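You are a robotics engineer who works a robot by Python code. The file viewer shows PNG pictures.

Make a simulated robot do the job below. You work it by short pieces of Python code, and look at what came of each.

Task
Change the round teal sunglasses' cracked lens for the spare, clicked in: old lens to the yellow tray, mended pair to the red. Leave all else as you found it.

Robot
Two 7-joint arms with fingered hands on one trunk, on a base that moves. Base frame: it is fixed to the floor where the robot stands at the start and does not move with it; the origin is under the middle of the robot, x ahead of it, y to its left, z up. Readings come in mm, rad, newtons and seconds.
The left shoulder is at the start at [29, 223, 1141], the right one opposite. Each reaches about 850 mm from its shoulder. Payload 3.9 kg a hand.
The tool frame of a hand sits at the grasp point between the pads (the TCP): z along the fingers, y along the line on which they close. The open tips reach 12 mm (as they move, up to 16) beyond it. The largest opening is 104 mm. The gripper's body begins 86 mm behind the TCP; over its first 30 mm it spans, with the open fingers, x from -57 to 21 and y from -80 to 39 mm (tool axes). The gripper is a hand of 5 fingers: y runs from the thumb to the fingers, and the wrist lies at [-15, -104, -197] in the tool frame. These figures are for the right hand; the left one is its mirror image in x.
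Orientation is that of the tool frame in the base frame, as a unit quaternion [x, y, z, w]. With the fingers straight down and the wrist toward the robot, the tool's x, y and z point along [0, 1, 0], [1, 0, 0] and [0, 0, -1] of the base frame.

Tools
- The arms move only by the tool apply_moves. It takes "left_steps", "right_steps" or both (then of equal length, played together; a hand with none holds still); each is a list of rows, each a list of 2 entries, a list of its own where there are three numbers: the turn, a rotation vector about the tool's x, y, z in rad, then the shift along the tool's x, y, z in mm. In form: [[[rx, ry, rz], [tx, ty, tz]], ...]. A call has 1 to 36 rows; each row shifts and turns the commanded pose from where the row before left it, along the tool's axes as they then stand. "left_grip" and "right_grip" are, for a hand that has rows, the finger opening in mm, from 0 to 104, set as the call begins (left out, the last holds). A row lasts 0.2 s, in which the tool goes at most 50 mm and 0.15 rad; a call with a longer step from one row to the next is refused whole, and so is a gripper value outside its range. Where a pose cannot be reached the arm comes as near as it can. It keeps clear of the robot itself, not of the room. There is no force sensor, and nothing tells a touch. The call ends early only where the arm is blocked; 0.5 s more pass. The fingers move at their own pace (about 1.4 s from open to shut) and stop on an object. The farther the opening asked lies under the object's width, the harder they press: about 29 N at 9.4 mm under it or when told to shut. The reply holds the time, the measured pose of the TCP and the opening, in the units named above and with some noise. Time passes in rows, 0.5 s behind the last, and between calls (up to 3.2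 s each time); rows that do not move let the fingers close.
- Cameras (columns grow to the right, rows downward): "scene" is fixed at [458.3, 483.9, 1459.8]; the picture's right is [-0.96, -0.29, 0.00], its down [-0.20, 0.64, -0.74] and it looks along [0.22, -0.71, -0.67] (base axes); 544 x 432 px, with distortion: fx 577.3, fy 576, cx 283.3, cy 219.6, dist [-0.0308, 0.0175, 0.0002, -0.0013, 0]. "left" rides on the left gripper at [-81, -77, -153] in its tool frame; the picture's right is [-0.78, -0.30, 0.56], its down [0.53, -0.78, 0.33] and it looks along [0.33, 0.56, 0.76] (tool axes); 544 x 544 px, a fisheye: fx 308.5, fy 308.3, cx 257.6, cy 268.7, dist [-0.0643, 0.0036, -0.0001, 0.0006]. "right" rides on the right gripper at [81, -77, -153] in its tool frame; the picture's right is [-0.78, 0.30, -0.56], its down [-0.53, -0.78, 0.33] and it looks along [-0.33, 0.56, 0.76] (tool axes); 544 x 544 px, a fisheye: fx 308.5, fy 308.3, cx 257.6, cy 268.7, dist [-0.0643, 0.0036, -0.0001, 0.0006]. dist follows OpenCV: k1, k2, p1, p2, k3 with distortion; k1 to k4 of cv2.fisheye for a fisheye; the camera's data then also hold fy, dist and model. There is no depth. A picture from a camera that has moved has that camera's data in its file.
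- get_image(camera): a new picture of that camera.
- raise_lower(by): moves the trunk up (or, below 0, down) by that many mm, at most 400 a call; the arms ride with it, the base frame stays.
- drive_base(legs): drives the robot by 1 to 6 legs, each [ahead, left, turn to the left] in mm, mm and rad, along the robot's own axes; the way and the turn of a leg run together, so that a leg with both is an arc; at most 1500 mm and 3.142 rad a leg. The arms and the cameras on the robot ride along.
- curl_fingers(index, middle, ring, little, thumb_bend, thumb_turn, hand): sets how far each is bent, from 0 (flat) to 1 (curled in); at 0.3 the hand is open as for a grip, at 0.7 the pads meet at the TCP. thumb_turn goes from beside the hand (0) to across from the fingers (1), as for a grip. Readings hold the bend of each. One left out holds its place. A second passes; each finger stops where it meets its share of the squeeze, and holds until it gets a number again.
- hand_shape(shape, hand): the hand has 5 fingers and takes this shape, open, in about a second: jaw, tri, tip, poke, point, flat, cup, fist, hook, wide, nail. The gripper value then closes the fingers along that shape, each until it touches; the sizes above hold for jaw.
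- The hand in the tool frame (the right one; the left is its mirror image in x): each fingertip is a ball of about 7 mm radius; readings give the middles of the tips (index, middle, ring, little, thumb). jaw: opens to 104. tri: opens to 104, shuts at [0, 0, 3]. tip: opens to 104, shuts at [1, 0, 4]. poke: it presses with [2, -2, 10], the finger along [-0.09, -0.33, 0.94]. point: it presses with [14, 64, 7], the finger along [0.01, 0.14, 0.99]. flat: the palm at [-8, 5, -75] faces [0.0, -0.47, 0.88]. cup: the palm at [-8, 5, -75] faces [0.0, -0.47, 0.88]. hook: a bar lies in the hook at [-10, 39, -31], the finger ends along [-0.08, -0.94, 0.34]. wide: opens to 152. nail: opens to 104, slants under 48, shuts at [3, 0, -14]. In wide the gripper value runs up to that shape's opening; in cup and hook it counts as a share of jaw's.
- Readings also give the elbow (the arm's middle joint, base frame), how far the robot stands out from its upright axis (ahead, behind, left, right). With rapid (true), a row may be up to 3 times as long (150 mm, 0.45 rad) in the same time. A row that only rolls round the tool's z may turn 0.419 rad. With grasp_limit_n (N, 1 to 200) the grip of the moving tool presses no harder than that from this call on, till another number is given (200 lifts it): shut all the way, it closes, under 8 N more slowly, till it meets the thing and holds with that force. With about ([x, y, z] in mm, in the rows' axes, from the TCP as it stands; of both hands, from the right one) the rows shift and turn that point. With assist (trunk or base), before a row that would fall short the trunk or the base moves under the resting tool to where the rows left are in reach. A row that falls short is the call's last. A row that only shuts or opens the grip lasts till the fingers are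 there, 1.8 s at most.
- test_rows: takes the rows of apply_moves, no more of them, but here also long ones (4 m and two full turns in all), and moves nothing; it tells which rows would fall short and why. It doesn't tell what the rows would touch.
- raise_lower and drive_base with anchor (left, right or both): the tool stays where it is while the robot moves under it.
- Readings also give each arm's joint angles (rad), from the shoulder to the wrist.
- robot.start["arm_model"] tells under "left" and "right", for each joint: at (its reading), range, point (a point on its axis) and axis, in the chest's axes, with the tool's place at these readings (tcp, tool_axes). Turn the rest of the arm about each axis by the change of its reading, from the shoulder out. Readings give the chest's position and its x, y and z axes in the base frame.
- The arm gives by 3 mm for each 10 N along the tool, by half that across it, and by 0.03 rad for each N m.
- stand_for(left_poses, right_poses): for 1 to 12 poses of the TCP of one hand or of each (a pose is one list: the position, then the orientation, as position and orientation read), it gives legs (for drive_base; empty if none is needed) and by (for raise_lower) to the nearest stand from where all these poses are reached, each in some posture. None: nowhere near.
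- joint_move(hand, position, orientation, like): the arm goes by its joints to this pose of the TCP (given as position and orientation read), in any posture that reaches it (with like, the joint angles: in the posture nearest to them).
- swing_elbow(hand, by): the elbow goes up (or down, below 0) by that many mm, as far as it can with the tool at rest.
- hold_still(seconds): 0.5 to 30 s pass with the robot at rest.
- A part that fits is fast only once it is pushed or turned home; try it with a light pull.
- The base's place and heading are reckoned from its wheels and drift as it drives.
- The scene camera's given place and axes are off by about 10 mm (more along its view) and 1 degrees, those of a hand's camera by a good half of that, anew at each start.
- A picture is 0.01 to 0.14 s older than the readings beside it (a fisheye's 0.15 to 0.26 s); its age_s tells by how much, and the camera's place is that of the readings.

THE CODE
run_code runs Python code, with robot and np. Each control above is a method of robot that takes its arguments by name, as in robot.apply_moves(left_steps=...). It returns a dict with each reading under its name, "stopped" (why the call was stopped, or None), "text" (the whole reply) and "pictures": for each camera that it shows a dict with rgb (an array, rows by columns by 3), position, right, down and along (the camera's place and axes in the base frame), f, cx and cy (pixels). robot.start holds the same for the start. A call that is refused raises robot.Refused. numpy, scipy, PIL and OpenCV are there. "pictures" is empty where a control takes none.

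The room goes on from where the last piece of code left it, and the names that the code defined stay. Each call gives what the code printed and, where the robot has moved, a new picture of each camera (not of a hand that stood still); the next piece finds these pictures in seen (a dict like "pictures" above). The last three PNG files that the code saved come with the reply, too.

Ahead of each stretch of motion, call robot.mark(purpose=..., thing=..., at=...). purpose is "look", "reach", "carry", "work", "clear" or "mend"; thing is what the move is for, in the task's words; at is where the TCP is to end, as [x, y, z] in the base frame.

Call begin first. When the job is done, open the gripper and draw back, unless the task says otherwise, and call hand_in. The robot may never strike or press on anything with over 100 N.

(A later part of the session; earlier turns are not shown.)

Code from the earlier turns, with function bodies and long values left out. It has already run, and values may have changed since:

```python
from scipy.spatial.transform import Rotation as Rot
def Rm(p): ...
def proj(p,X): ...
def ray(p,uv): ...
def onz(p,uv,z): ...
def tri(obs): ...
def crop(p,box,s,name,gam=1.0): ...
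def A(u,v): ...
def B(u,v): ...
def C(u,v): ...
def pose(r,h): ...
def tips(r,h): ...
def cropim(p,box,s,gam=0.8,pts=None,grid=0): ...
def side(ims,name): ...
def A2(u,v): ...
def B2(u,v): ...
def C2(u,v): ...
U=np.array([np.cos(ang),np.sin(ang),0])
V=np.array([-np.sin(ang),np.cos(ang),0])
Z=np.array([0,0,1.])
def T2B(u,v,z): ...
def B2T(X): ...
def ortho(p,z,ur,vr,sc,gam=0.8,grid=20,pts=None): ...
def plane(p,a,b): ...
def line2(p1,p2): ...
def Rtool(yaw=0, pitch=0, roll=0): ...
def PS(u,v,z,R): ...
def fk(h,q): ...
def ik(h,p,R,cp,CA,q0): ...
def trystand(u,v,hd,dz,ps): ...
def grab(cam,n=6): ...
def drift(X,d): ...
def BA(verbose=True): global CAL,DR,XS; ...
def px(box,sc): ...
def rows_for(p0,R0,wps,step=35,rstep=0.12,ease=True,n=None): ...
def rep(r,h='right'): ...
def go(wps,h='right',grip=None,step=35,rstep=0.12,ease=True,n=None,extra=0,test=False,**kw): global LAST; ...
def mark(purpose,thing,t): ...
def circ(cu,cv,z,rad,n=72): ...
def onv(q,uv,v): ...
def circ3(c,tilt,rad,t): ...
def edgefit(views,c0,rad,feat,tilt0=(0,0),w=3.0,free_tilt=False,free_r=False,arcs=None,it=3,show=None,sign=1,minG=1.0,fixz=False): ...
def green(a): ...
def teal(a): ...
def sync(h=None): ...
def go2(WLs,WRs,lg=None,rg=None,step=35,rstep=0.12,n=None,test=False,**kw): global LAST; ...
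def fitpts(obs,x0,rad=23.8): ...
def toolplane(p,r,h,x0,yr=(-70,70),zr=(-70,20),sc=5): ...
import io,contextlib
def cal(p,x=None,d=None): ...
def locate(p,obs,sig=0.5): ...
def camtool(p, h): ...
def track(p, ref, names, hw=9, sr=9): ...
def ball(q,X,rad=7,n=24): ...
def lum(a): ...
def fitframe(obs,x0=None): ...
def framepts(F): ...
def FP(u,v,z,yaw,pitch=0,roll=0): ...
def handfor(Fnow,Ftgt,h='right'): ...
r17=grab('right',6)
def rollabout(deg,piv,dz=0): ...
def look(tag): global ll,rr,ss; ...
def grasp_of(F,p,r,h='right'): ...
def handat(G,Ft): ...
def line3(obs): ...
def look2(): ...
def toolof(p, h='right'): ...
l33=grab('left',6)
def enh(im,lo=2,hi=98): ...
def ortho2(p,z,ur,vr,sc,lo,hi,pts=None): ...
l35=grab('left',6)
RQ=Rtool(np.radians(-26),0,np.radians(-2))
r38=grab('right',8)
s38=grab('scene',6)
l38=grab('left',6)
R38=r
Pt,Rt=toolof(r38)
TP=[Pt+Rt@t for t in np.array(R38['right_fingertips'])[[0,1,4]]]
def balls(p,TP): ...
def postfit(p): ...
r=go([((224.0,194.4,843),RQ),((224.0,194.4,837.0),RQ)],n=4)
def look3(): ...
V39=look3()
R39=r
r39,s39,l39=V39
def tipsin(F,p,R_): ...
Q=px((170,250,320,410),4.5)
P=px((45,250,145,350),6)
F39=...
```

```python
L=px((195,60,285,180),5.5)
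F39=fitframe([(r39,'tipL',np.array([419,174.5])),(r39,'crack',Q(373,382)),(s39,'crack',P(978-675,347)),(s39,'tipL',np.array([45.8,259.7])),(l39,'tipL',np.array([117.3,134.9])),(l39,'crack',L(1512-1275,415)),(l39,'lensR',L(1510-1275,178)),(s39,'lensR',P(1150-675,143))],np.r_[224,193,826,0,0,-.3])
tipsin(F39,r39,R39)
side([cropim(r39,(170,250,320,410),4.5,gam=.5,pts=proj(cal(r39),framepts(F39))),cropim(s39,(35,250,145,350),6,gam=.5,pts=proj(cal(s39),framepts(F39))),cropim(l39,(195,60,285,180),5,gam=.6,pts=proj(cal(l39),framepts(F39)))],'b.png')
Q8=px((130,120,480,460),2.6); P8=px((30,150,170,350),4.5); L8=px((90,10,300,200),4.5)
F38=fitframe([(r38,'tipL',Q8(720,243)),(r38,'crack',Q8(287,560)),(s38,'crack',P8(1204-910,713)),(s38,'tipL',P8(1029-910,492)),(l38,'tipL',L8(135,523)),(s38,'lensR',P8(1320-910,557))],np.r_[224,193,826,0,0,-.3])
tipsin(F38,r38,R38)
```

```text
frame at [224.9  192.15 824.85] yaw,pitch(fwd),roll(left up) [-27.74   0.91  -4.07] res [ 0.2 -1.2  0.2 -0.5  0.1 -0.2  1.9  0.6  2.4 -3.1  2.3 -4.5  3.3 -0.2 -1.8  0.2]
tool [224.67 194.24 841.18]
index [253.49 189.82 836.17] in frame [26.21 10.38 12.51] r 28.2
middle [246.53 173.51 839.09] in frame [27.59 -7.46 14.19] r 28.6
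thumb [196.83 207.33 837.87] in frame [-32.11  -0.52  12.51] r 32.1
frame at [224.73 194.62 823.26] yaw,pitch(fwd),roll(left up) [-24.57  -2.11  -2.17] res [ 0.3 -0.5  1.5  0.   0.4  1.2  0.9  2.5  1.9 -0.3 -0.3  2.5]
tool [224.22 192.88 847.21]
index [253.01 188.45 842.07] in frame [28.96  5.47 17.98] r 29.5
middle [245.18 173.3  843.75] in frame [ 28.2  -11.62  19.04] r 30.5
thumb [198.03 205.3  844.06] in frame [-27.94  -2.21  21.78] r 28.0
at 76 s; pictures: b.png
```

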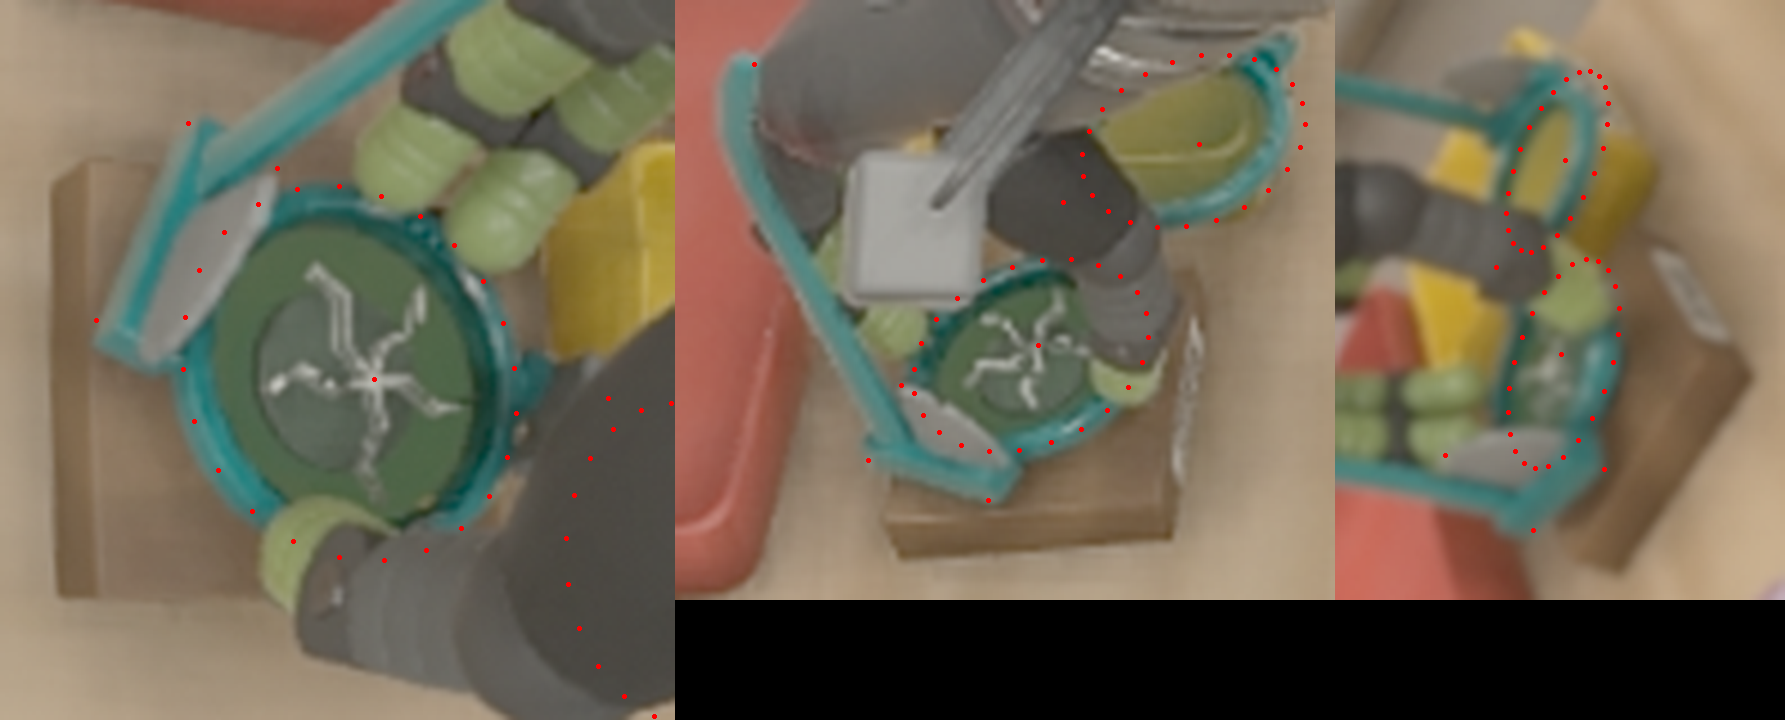

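```python
def ringtool(p,R_,zs,tilt=(0,0),arcs=((-100,30),(95,150)),c=(224.5,194),show=None):
    Pt,Rt=toolof(p); TP=[Pt+Rt@t for t in np.array(R_['right_fingertips'])[[0,1,4]]]
    for z in zs:
        with contextlib.redirect_stdout(io.StringIO()):
            x=edgefit([p],np.r_[c,z],28.8,teal,tilt0=np.radians(tilt),fixz=True,free_r=True,arcs=[list(arcs)],show=show)
        C=T2B(*x[:3]); n=Rot.from_rotvec(x[3]*U+x[4]*V).as_matrix()@Z
        out=[]
        for X in TP:
            d=X-C; h=d@n; rr_=np.linalg.norm(d-h*n); out.append((round(rr_,1),round(h,1),round(np.hypot(rr_-25,h),1)))
        print(z,'c',x[:2],'r',round(x[5],2),'tool',Rt.T@(C-Pt),'tips r,h,dist',out)
ringtool(r39,R39,[825,826.5,828,829.5],tilt=(-2,3.5),show='a.png')
side([ortho(r39,827.5,(185,265),(150,235),7,gam=.5,grid=10),ortho(s39,827.5,(185,265),(150,235),7,gam=.5,grid=10),ortho(s39,837.5,(185,265),(150,235),7,gam=.5,grid=10)],'b.png')
```

```text
825 c [225.56 193.08] r 27.81 tool [-0.1   1.14 16.21] tips r,h,dist [(np.float64(27.5), np.float64(12.7), np.float64(13.0)), (np.float64(28.4), np.float64(14.7), np.float64(15.0)), (np.float64(32.6), np.float64(11.6), np.float64(13.8))]
826.5 c [225.7  194.24] r 27.67 tool [ 0.95  0.77 14.67] tips r,h,dist [(np.float64(27.6), np.float64(11.2), np.float64(11.5)), (np.float64(29.2), np.float64(13.1), np.float64(13.8)), (np.float64(32.1), np.float64(10.0), np.float64(12.3))]
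828 c [225.41 195.26] r 27.42 tool [ 1.68  0.08 13.13] tips r,h,dist [(np.float64(28.1), np.float64(9.7), np.float64(10.2)), (np.float64(30.1), np.float64(11.6), np.float64(12.7)), (np.float64(31.4), np.float64(8.5), np.float64(10.7))]
829.5 c [223.83 193.01] r 28.8 tool [-1.07 -0.34 11.72] tips r,h,dist [(np.float64(29.4), np.float64(8.4), np.float64(9.4)), (np.float64(29.7), np.float64(10.3), np.float64(11.3)), (np.float64(30.9), np.float64(7.2), np.float64(9.3))]
at 76 s; pictures: a.png, b.png
```

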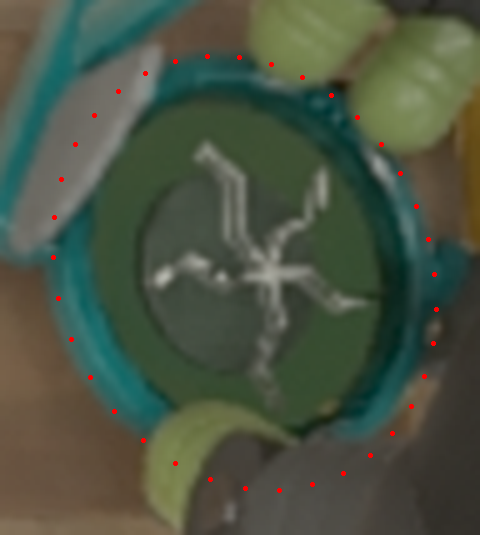

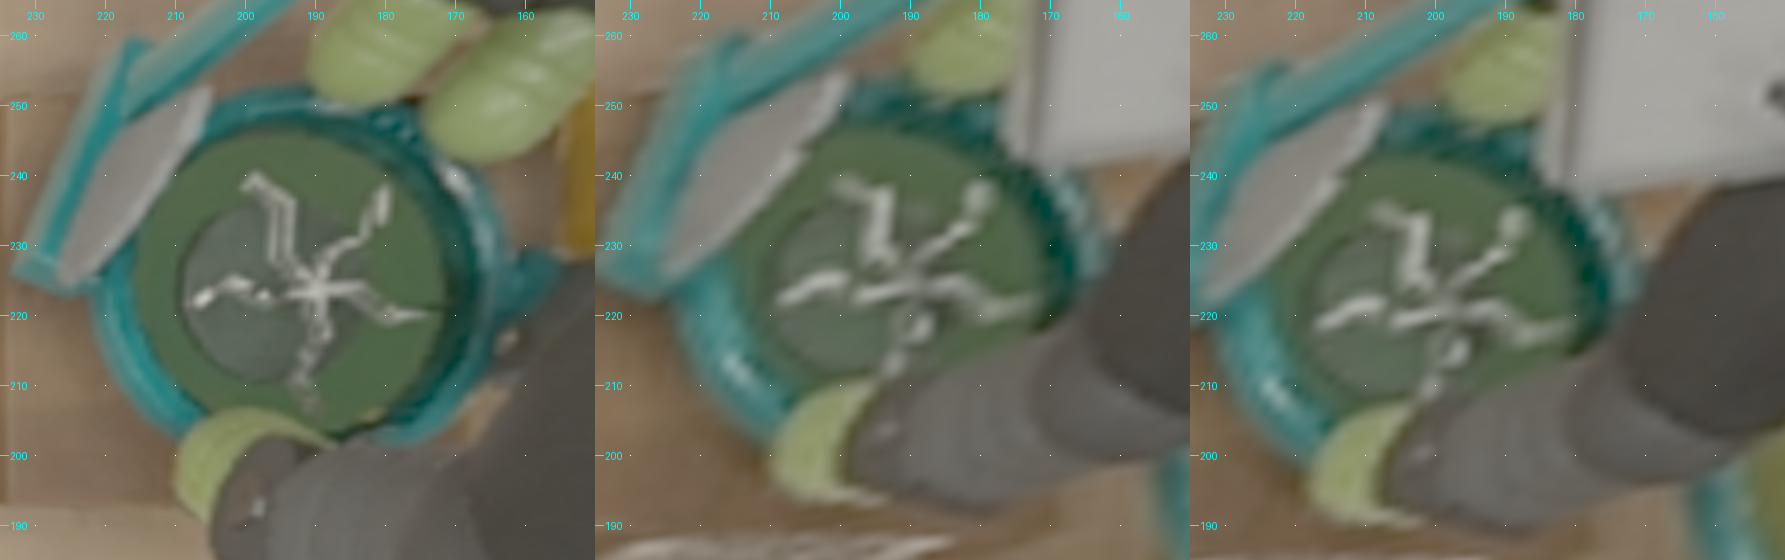

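```python
RQ1=Rtool(np.radians(-28),np.radians(2),np.radians(-2)); RQ2=Rtool(np.radians(-64),np.radians(3),np.radians(-0.5))
mark('work','round teal sunglasses',(224,194.4,840))
go([((224.0,194.4,835),RQ1),((224.0,194.4,835),RQ2)],test=True)
r=go([((224.0,194.4,835),RQ1),((224.0,194.4,835),RQ2)],grip=39,n=9)
V40=look3(); R40=r
```

```text
[[224. 194. 837.]
 [224. 194. 835.]
 [224. 194. 835.]
 [224. 194. 835.]
 [224. 194. 835.]
 [224. 194. 835.]
 [224. 194. 835.]
 [224. 194. 835.]
 [224. 194. 835.]]
every row is in reach
right fingertips at the last pose, as now bent (base frame): [[893.0, 81.0, 834.0], [882.0, 67.0, 835.0], [843.0, 80.0, 891.0], [834.0, 73.0, 898.0], [844.0, 112.0, 832.0]]
stopped None | t 78.5 right T [225.06 195.12 840.7 ] yaw -63.3 z [0.022, -0.063, -0.998] open 41.9 elbow [-110.  199.  926.] q [0.873, -0.005, -0.716, 1.372, -0.195, -1.827, 1.227]
  tips [[9.0, 27.3, 3.3], [-9.3, 28.0, 4.4], [-25.0, -6.5, -55.4], [-35.5, -8.6, -61.9], [-0.1, -27.8, 4.0]] bend [0.55, 0.54, 0.95, 0.96, 0.54, 1.0]
  err [1.06 0.72 5.7 ] rot [-0.53 -0.61  0.66]
at 79 s; pictures: scene, right, a.png
```

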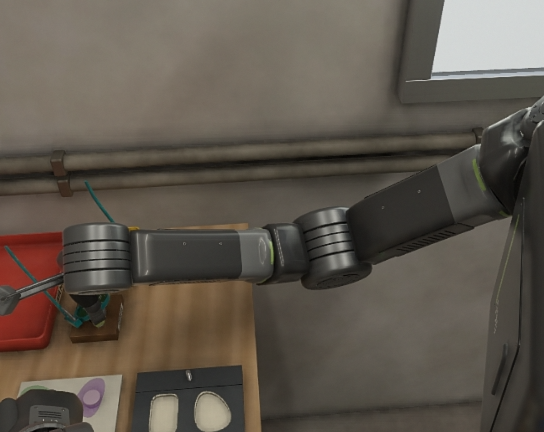

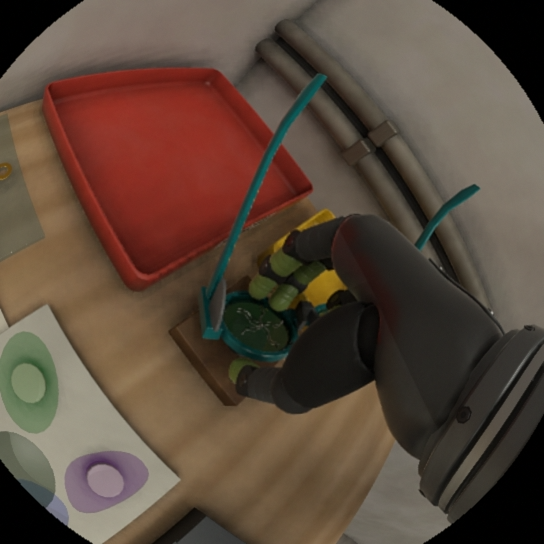

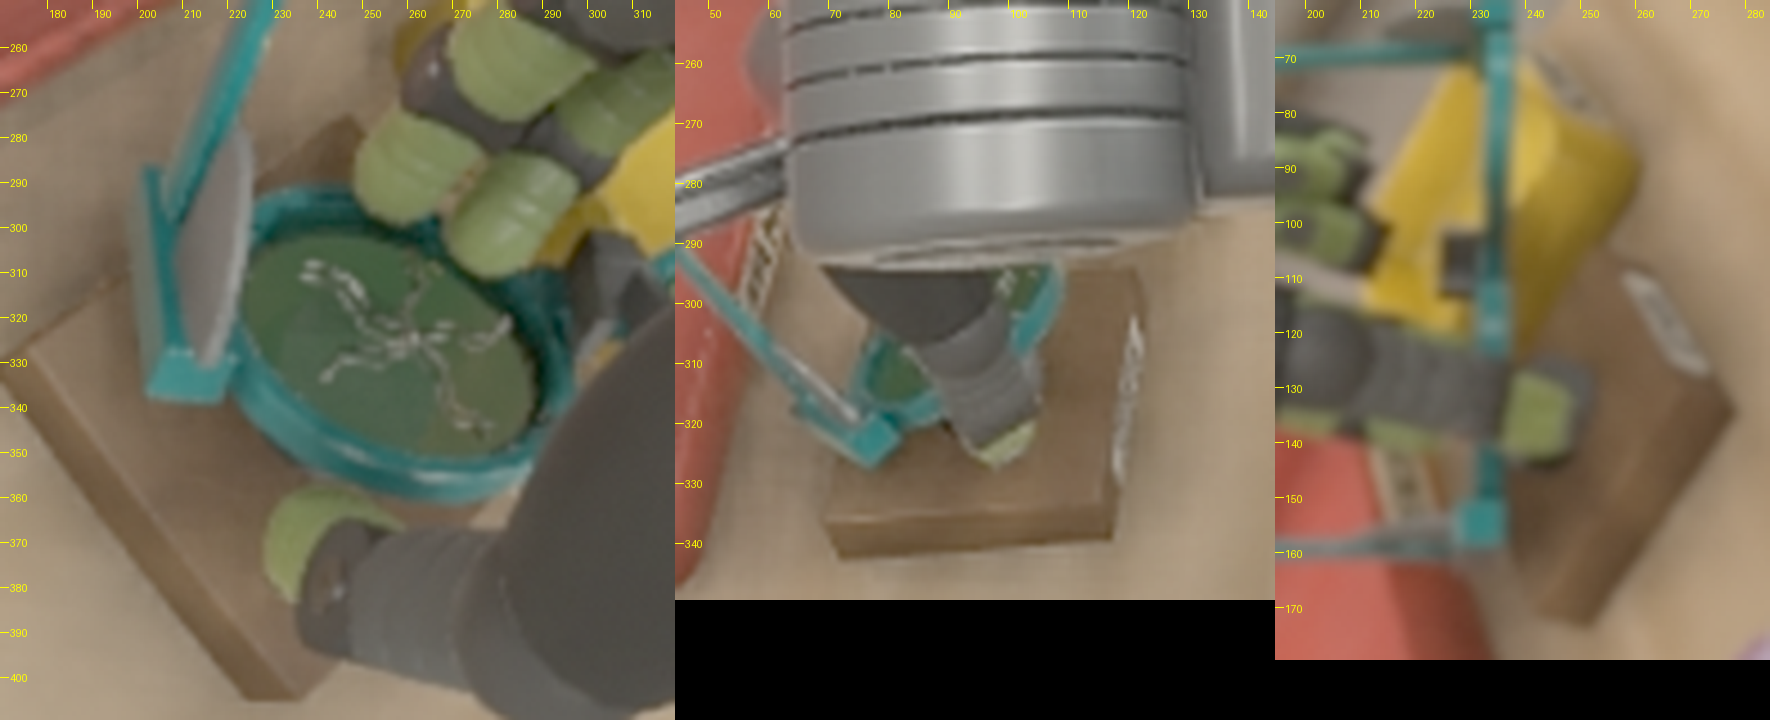

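```python
r40,s40,l40=V40
side([cropim(r40,(150,50,500,430),2.7,gam=.5,grid=20),cropim(s40,(0,170,150,350),5.5,gam=.5,grid=10)],'a.png')
side([cropim(l40,(90,10,300,200),5,gam=.6,grid=10),cropim(l39,(195,50,290,200),6,gam=.6,grid=10)],'b.png')
```

```text
at 79 s; pictures: a.png, b.png
```

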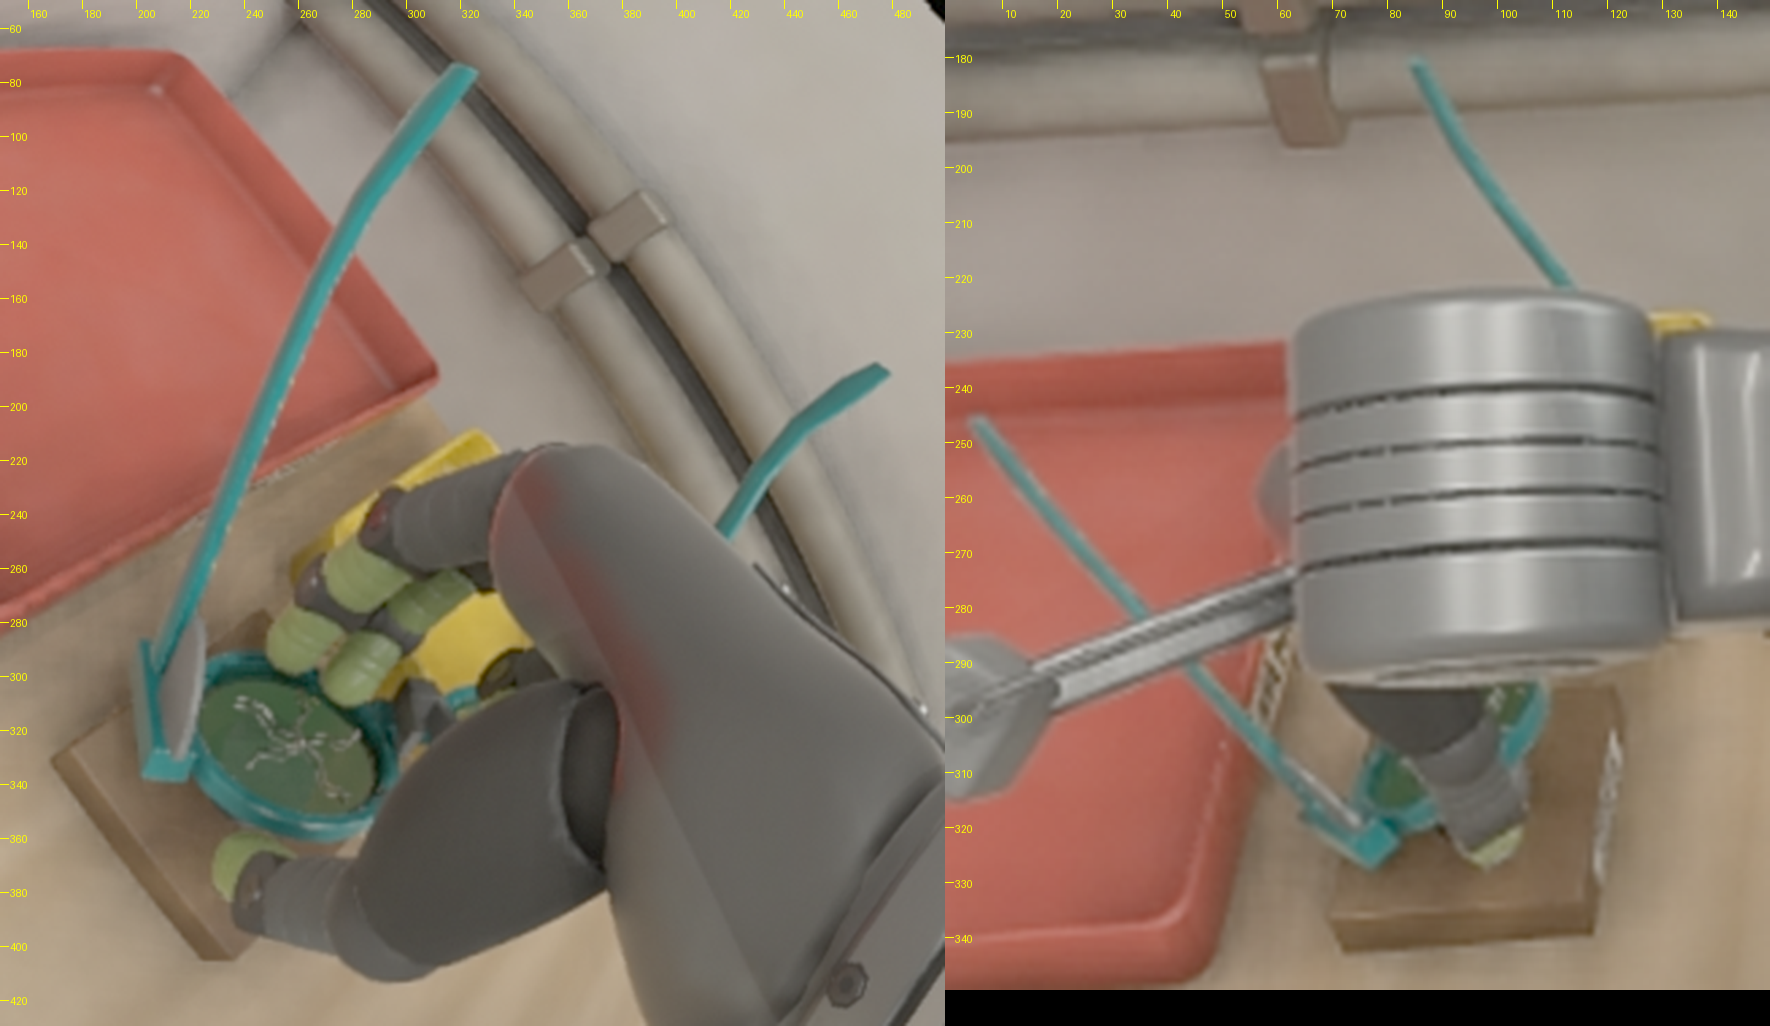

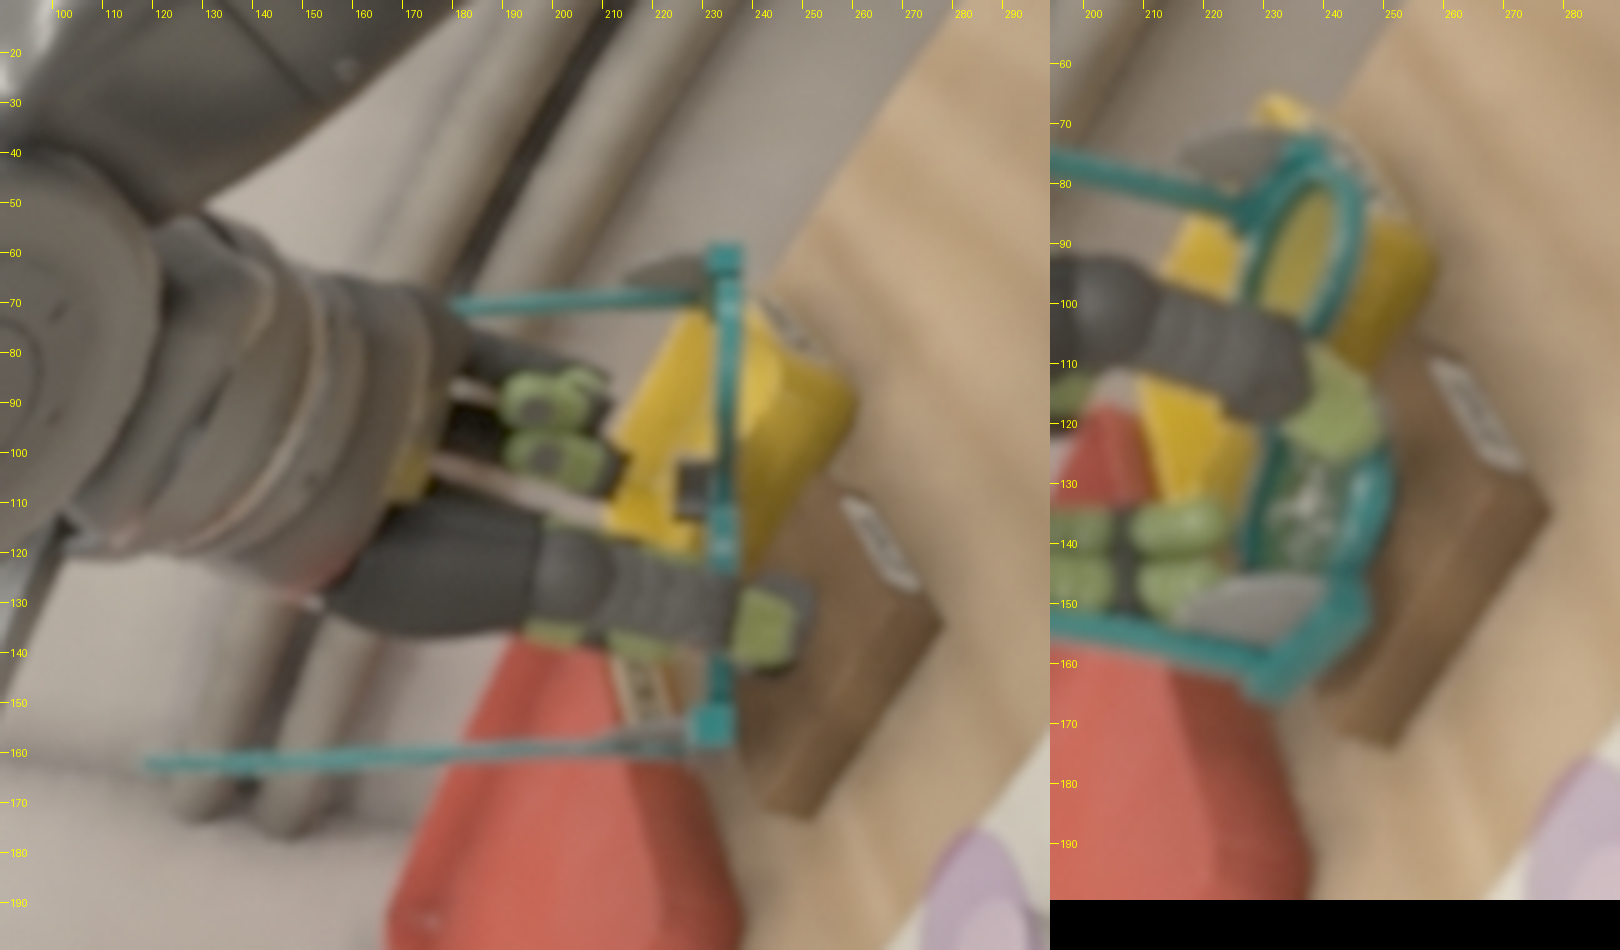

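```python
Q=px((150,50,500,430),2.7); P=px((0,170,150,350),5.5); L=px((90,10,300,200),5)
o=track(r40,r17,['sheet1','sheet2','blockc_low','blockc','pegG','pegP','redtopL']); print(o)
F40=fitframe([(r40,'tipL',Q(467,69)),(r40,'tipR',Q(884,368)),(r40,'crack',Q(302,743)),(s40,'tipL',P(976-945,421)),(s40,'tipR',P(1417-945,64)),(l40,'tipL',L(145,765)),(l40,'nose',L(676,490))],np.r_[224,193,830,0,0,-.8])
tipsin(F40,r40,R40)
print('post in frame',F40[1].T@(T2B(224.4,193.1,823.8)-F40[0]))
fp=B2T(framepts(F40)); print('lowest',fp[fp[:,2].argmin()],fp[-3:], 'intact centre',B2T(F40[0]+F40[1]@[0,-69.4,0]))
side([cropim(r40,(170,250,320,410),4.5,gam=.5,pts=proj(cal(r40),np.r_[framepts(F40),circ(224.4,193.1,823.8,14,24)])),cropim(s40,(35,250,145,350),6,gam=.5,pts=proj(cal(s40),framepts(F40))),cropim(l40,(195,50,285,180),5,gam=.6,pts=proj(cal(l40),np.r_[framepts(F40),circ(224.4,193.1,823.8,14,24)]))],'b.png')
```

```text
{'sheet2': array([ 47.89, 302.93]), 'blockc_low': array([226.33, 407.33])}
frame at [226.25 190.16 830.33] yaw,pitch(fwd),roll(left up) [-47.84  27.15 -10.87] res [ 0.1 -0.4  0.4 -0.   0.1  0.1  0.   0.1 -1.  -0.2  2.4 -2.3  1.6  2.1]
tool [226.14 195.41 839.11]
index [246.51 174.93 837.51] in frame [18.87  1.36 18.34] r 18.9
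middle [230.5  166.01 836.56] in frame [ 15.63 -15.65  12.28] r 22.1
thumb [213.67 219.91 833.34] in frame [-28.51  12.57  -9.02] r 31.2
post in frame [-0.06  1.98 -7.12]
lowest [264.17 204.14 815.19] [[243.17 225.46 830.33]
 [264.17 204.14 815.19]
 [263.87 205.52 852.51]] intact centre [179.74 139.99 841.97]
at 79 s; pictures: b.png
```

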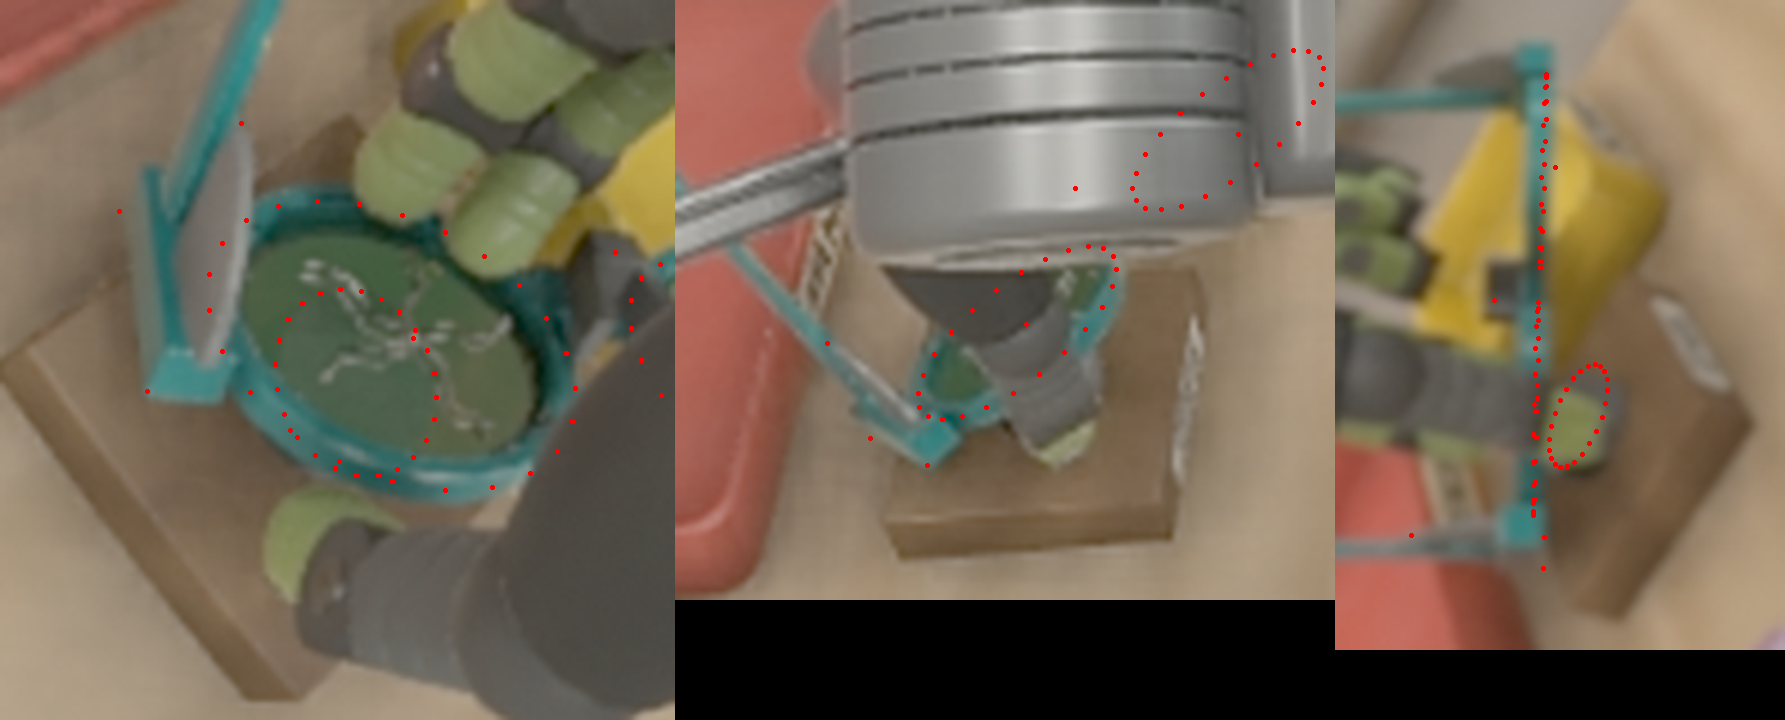

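```python
a=np.radians(-52); fx=np.array([np.cos(a),np.sin(a),0]); fy=np.array([-fx[1],fx[0],0])
RQ3=Rtool(np.radians(-56),np.radians(2),np.radians(-1.5))
c=np.array([224.6,194.6,838.3]); w2=c-11*fx+[0,0,1.7]
mark('mend','round teal sunglasses',w2)
r=go([(c-1.5*fx,RQ2),(w2,RQ3)],n=7,ease=False)
V41=look3(); R41=r; r41,s41,l41=V41
side([cropim(r41,(150,50,500,430),2.4,gam=.5,grid=20),cropim(l41,(90,10,300,200),4.5,gam=.6,grid=10)],'b.png')
```

```text
stopped None | t 80.3 right T [217.37 204.07 841.5 ] yaw -55.8 z [-0.003, -0.051, -0.999] open 41.0 elbow [-117.  190.  921.] q [0.857, 0.026, -0.721, 1.449, -0.136, -1.819, 1.119]
  tips [[9.0, 27.3, 3.3], [-9.5, 26.5, 4.4], [-25.0, -6.5, -55.4], [-35.5, -8.6, -61.9], [-0.1, -27.8, 4.0]] bend [0.55, 0.55, 0.95, 0.96, 0.54, 1.0]
  err [-0.46  0.8   1.5 ] rot [-0.39 -0.1   0.21]
at 80 s; pictures: scene, right, a.png, b.png
```

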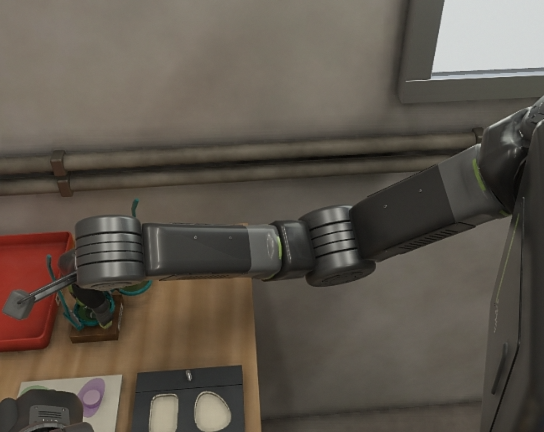

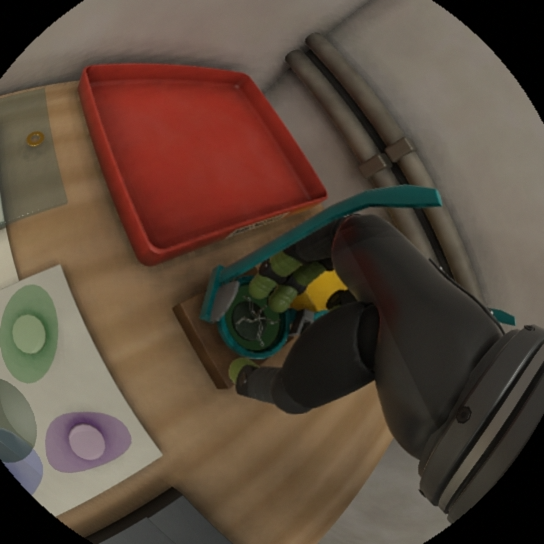

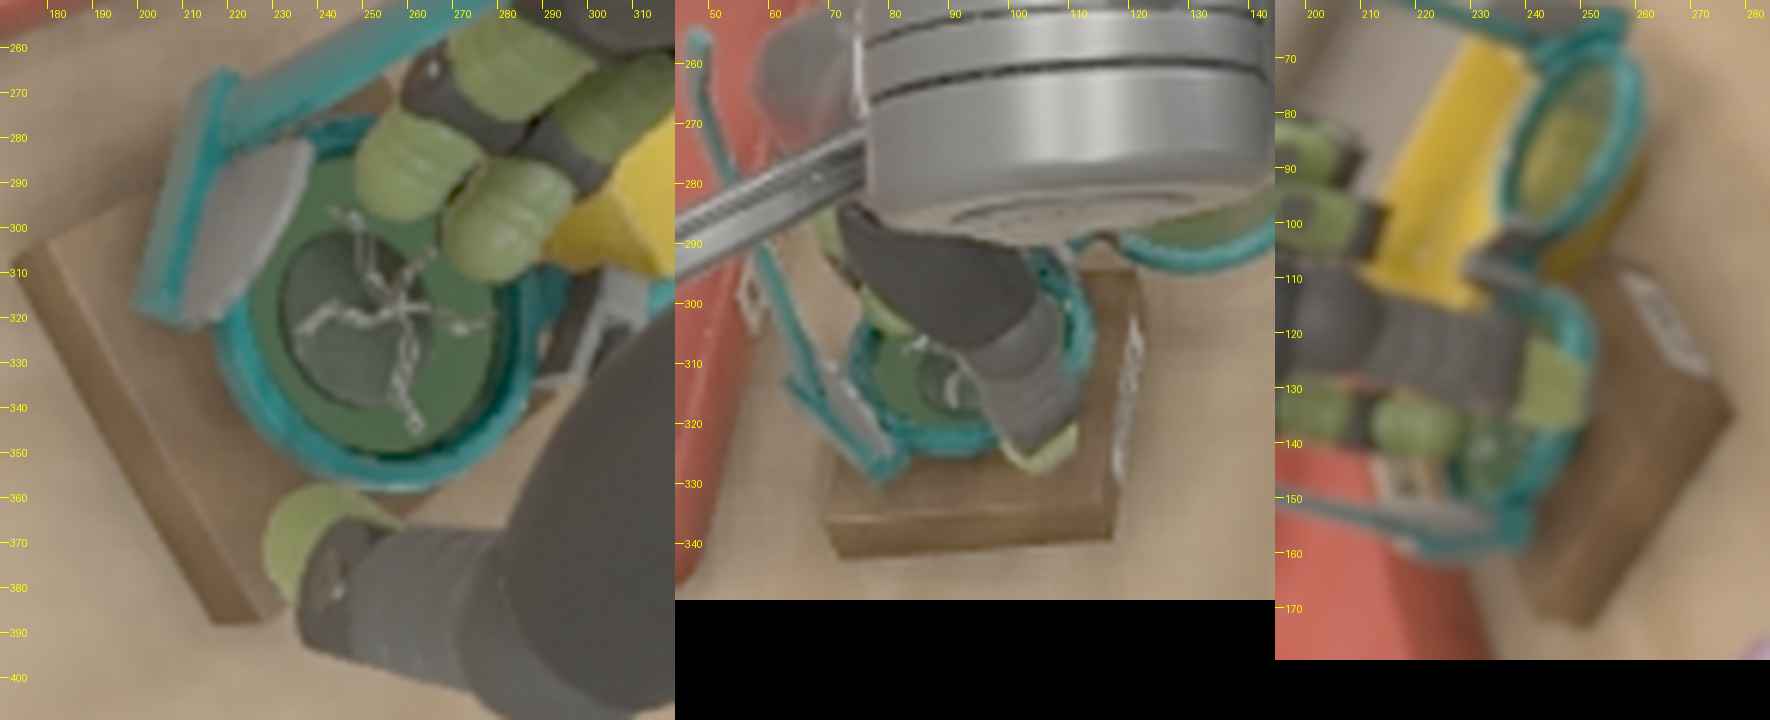

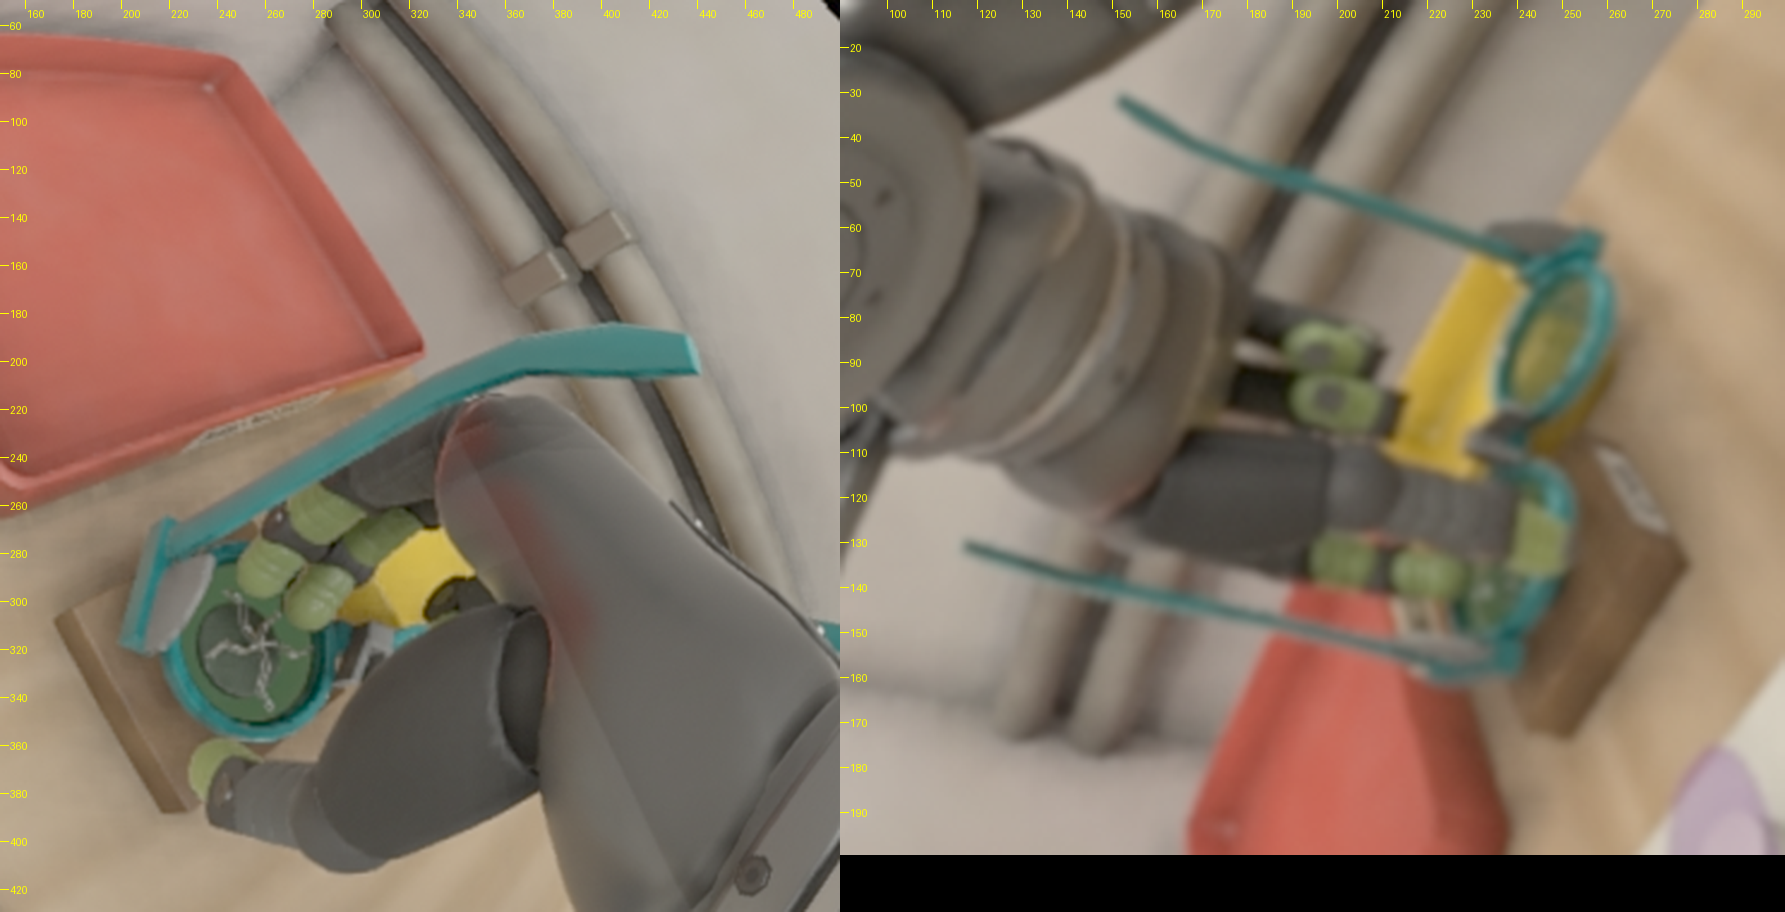

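```python
Q=px((150,50,500,430),2.4); L=px((90,10,300,200),4.5); P=px((45,250,145,350),6); Q3=px((170,250,320,410),4.5)
side([cropim(s41,(30,180,170,350),5,gam=.5,grid=10),cropim(r41,(420,280,544,350),6,gam=.5,grid=10)],'a.png')
F41=fitframe([(r41,'tipL',Q(693,353)),(r41,'crack',Q3(405,305)),(s41,'tipL',P(699-675,36)),(s41,'tipR',np.array([136,200.5])),(l41,'tipL',L(966-840,546)),(l41,'tipR',L(1120-840,99)),(l41,'nose',L(1470-840,440))],np.r_[224,193,826,0,0,-.7])
tipsin(F41,r41,R41)
print('post in frame',F41[1].T@(T2B(224.4,193.1,823.8)-F41[0]),'intact centre',B2T(F41[0]+F41[1]@[0,-69.4,0]))
tray=np.array([T2B(u,v,z) for u,v in [(182,131),(182,76),(182,22),(226,131),(270,131),(270,22)] for z in (800,826.5)])
side([cropim(r41,(170,250,320,410),4,gam=.5,pts=proj(cal(r41),np.r_[framepts(F41),circ(224.4,193.1,823.8,14,24)])),cropim(s41,(35,250,165,350),5,gam=.5,pts=proj(cal(s41),framepts(F41))),cropim(l41,(195,50,285,180),5,gam=.6,pts=proj(cal(l41),np.r_[framepts(F41),tray]))],'b.png')
side([cropim(p,(200,55,280,130),7,gam=.6,pts=proj(cal(l41),tray)) for p in [l35,l40,l41]],'c.png')
```

```text
frame at [225.94 191.08 826.72] yaw,pitch(fwd),roll(left up) [-45.83  -4.51  -2.13] res [ 0.1 -0.2 -0.8 -0.4 -0.1  2.3 -0.4 -0.4  0.6 -1.6 -0.5 -1.7  0.5 -0.7]
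tool [219.12 203.01 841.46]
index [241.88 185.32 839.01] in frame [16.16  7.01 11.33] r 17.6
middle [226.12 175.56 838.41] in frame [ 12.14 -11.08  10.36] r 16.4
thumb [203.43 225.74 836.35] in frame [-39.66   7.53  13.08] r 40.4
post in frame [-2.74  0.4  -2.7 ] intact centre [176.05 142.9  829.29]
at 80 s; pictures: a.png, b.png, c.png
```

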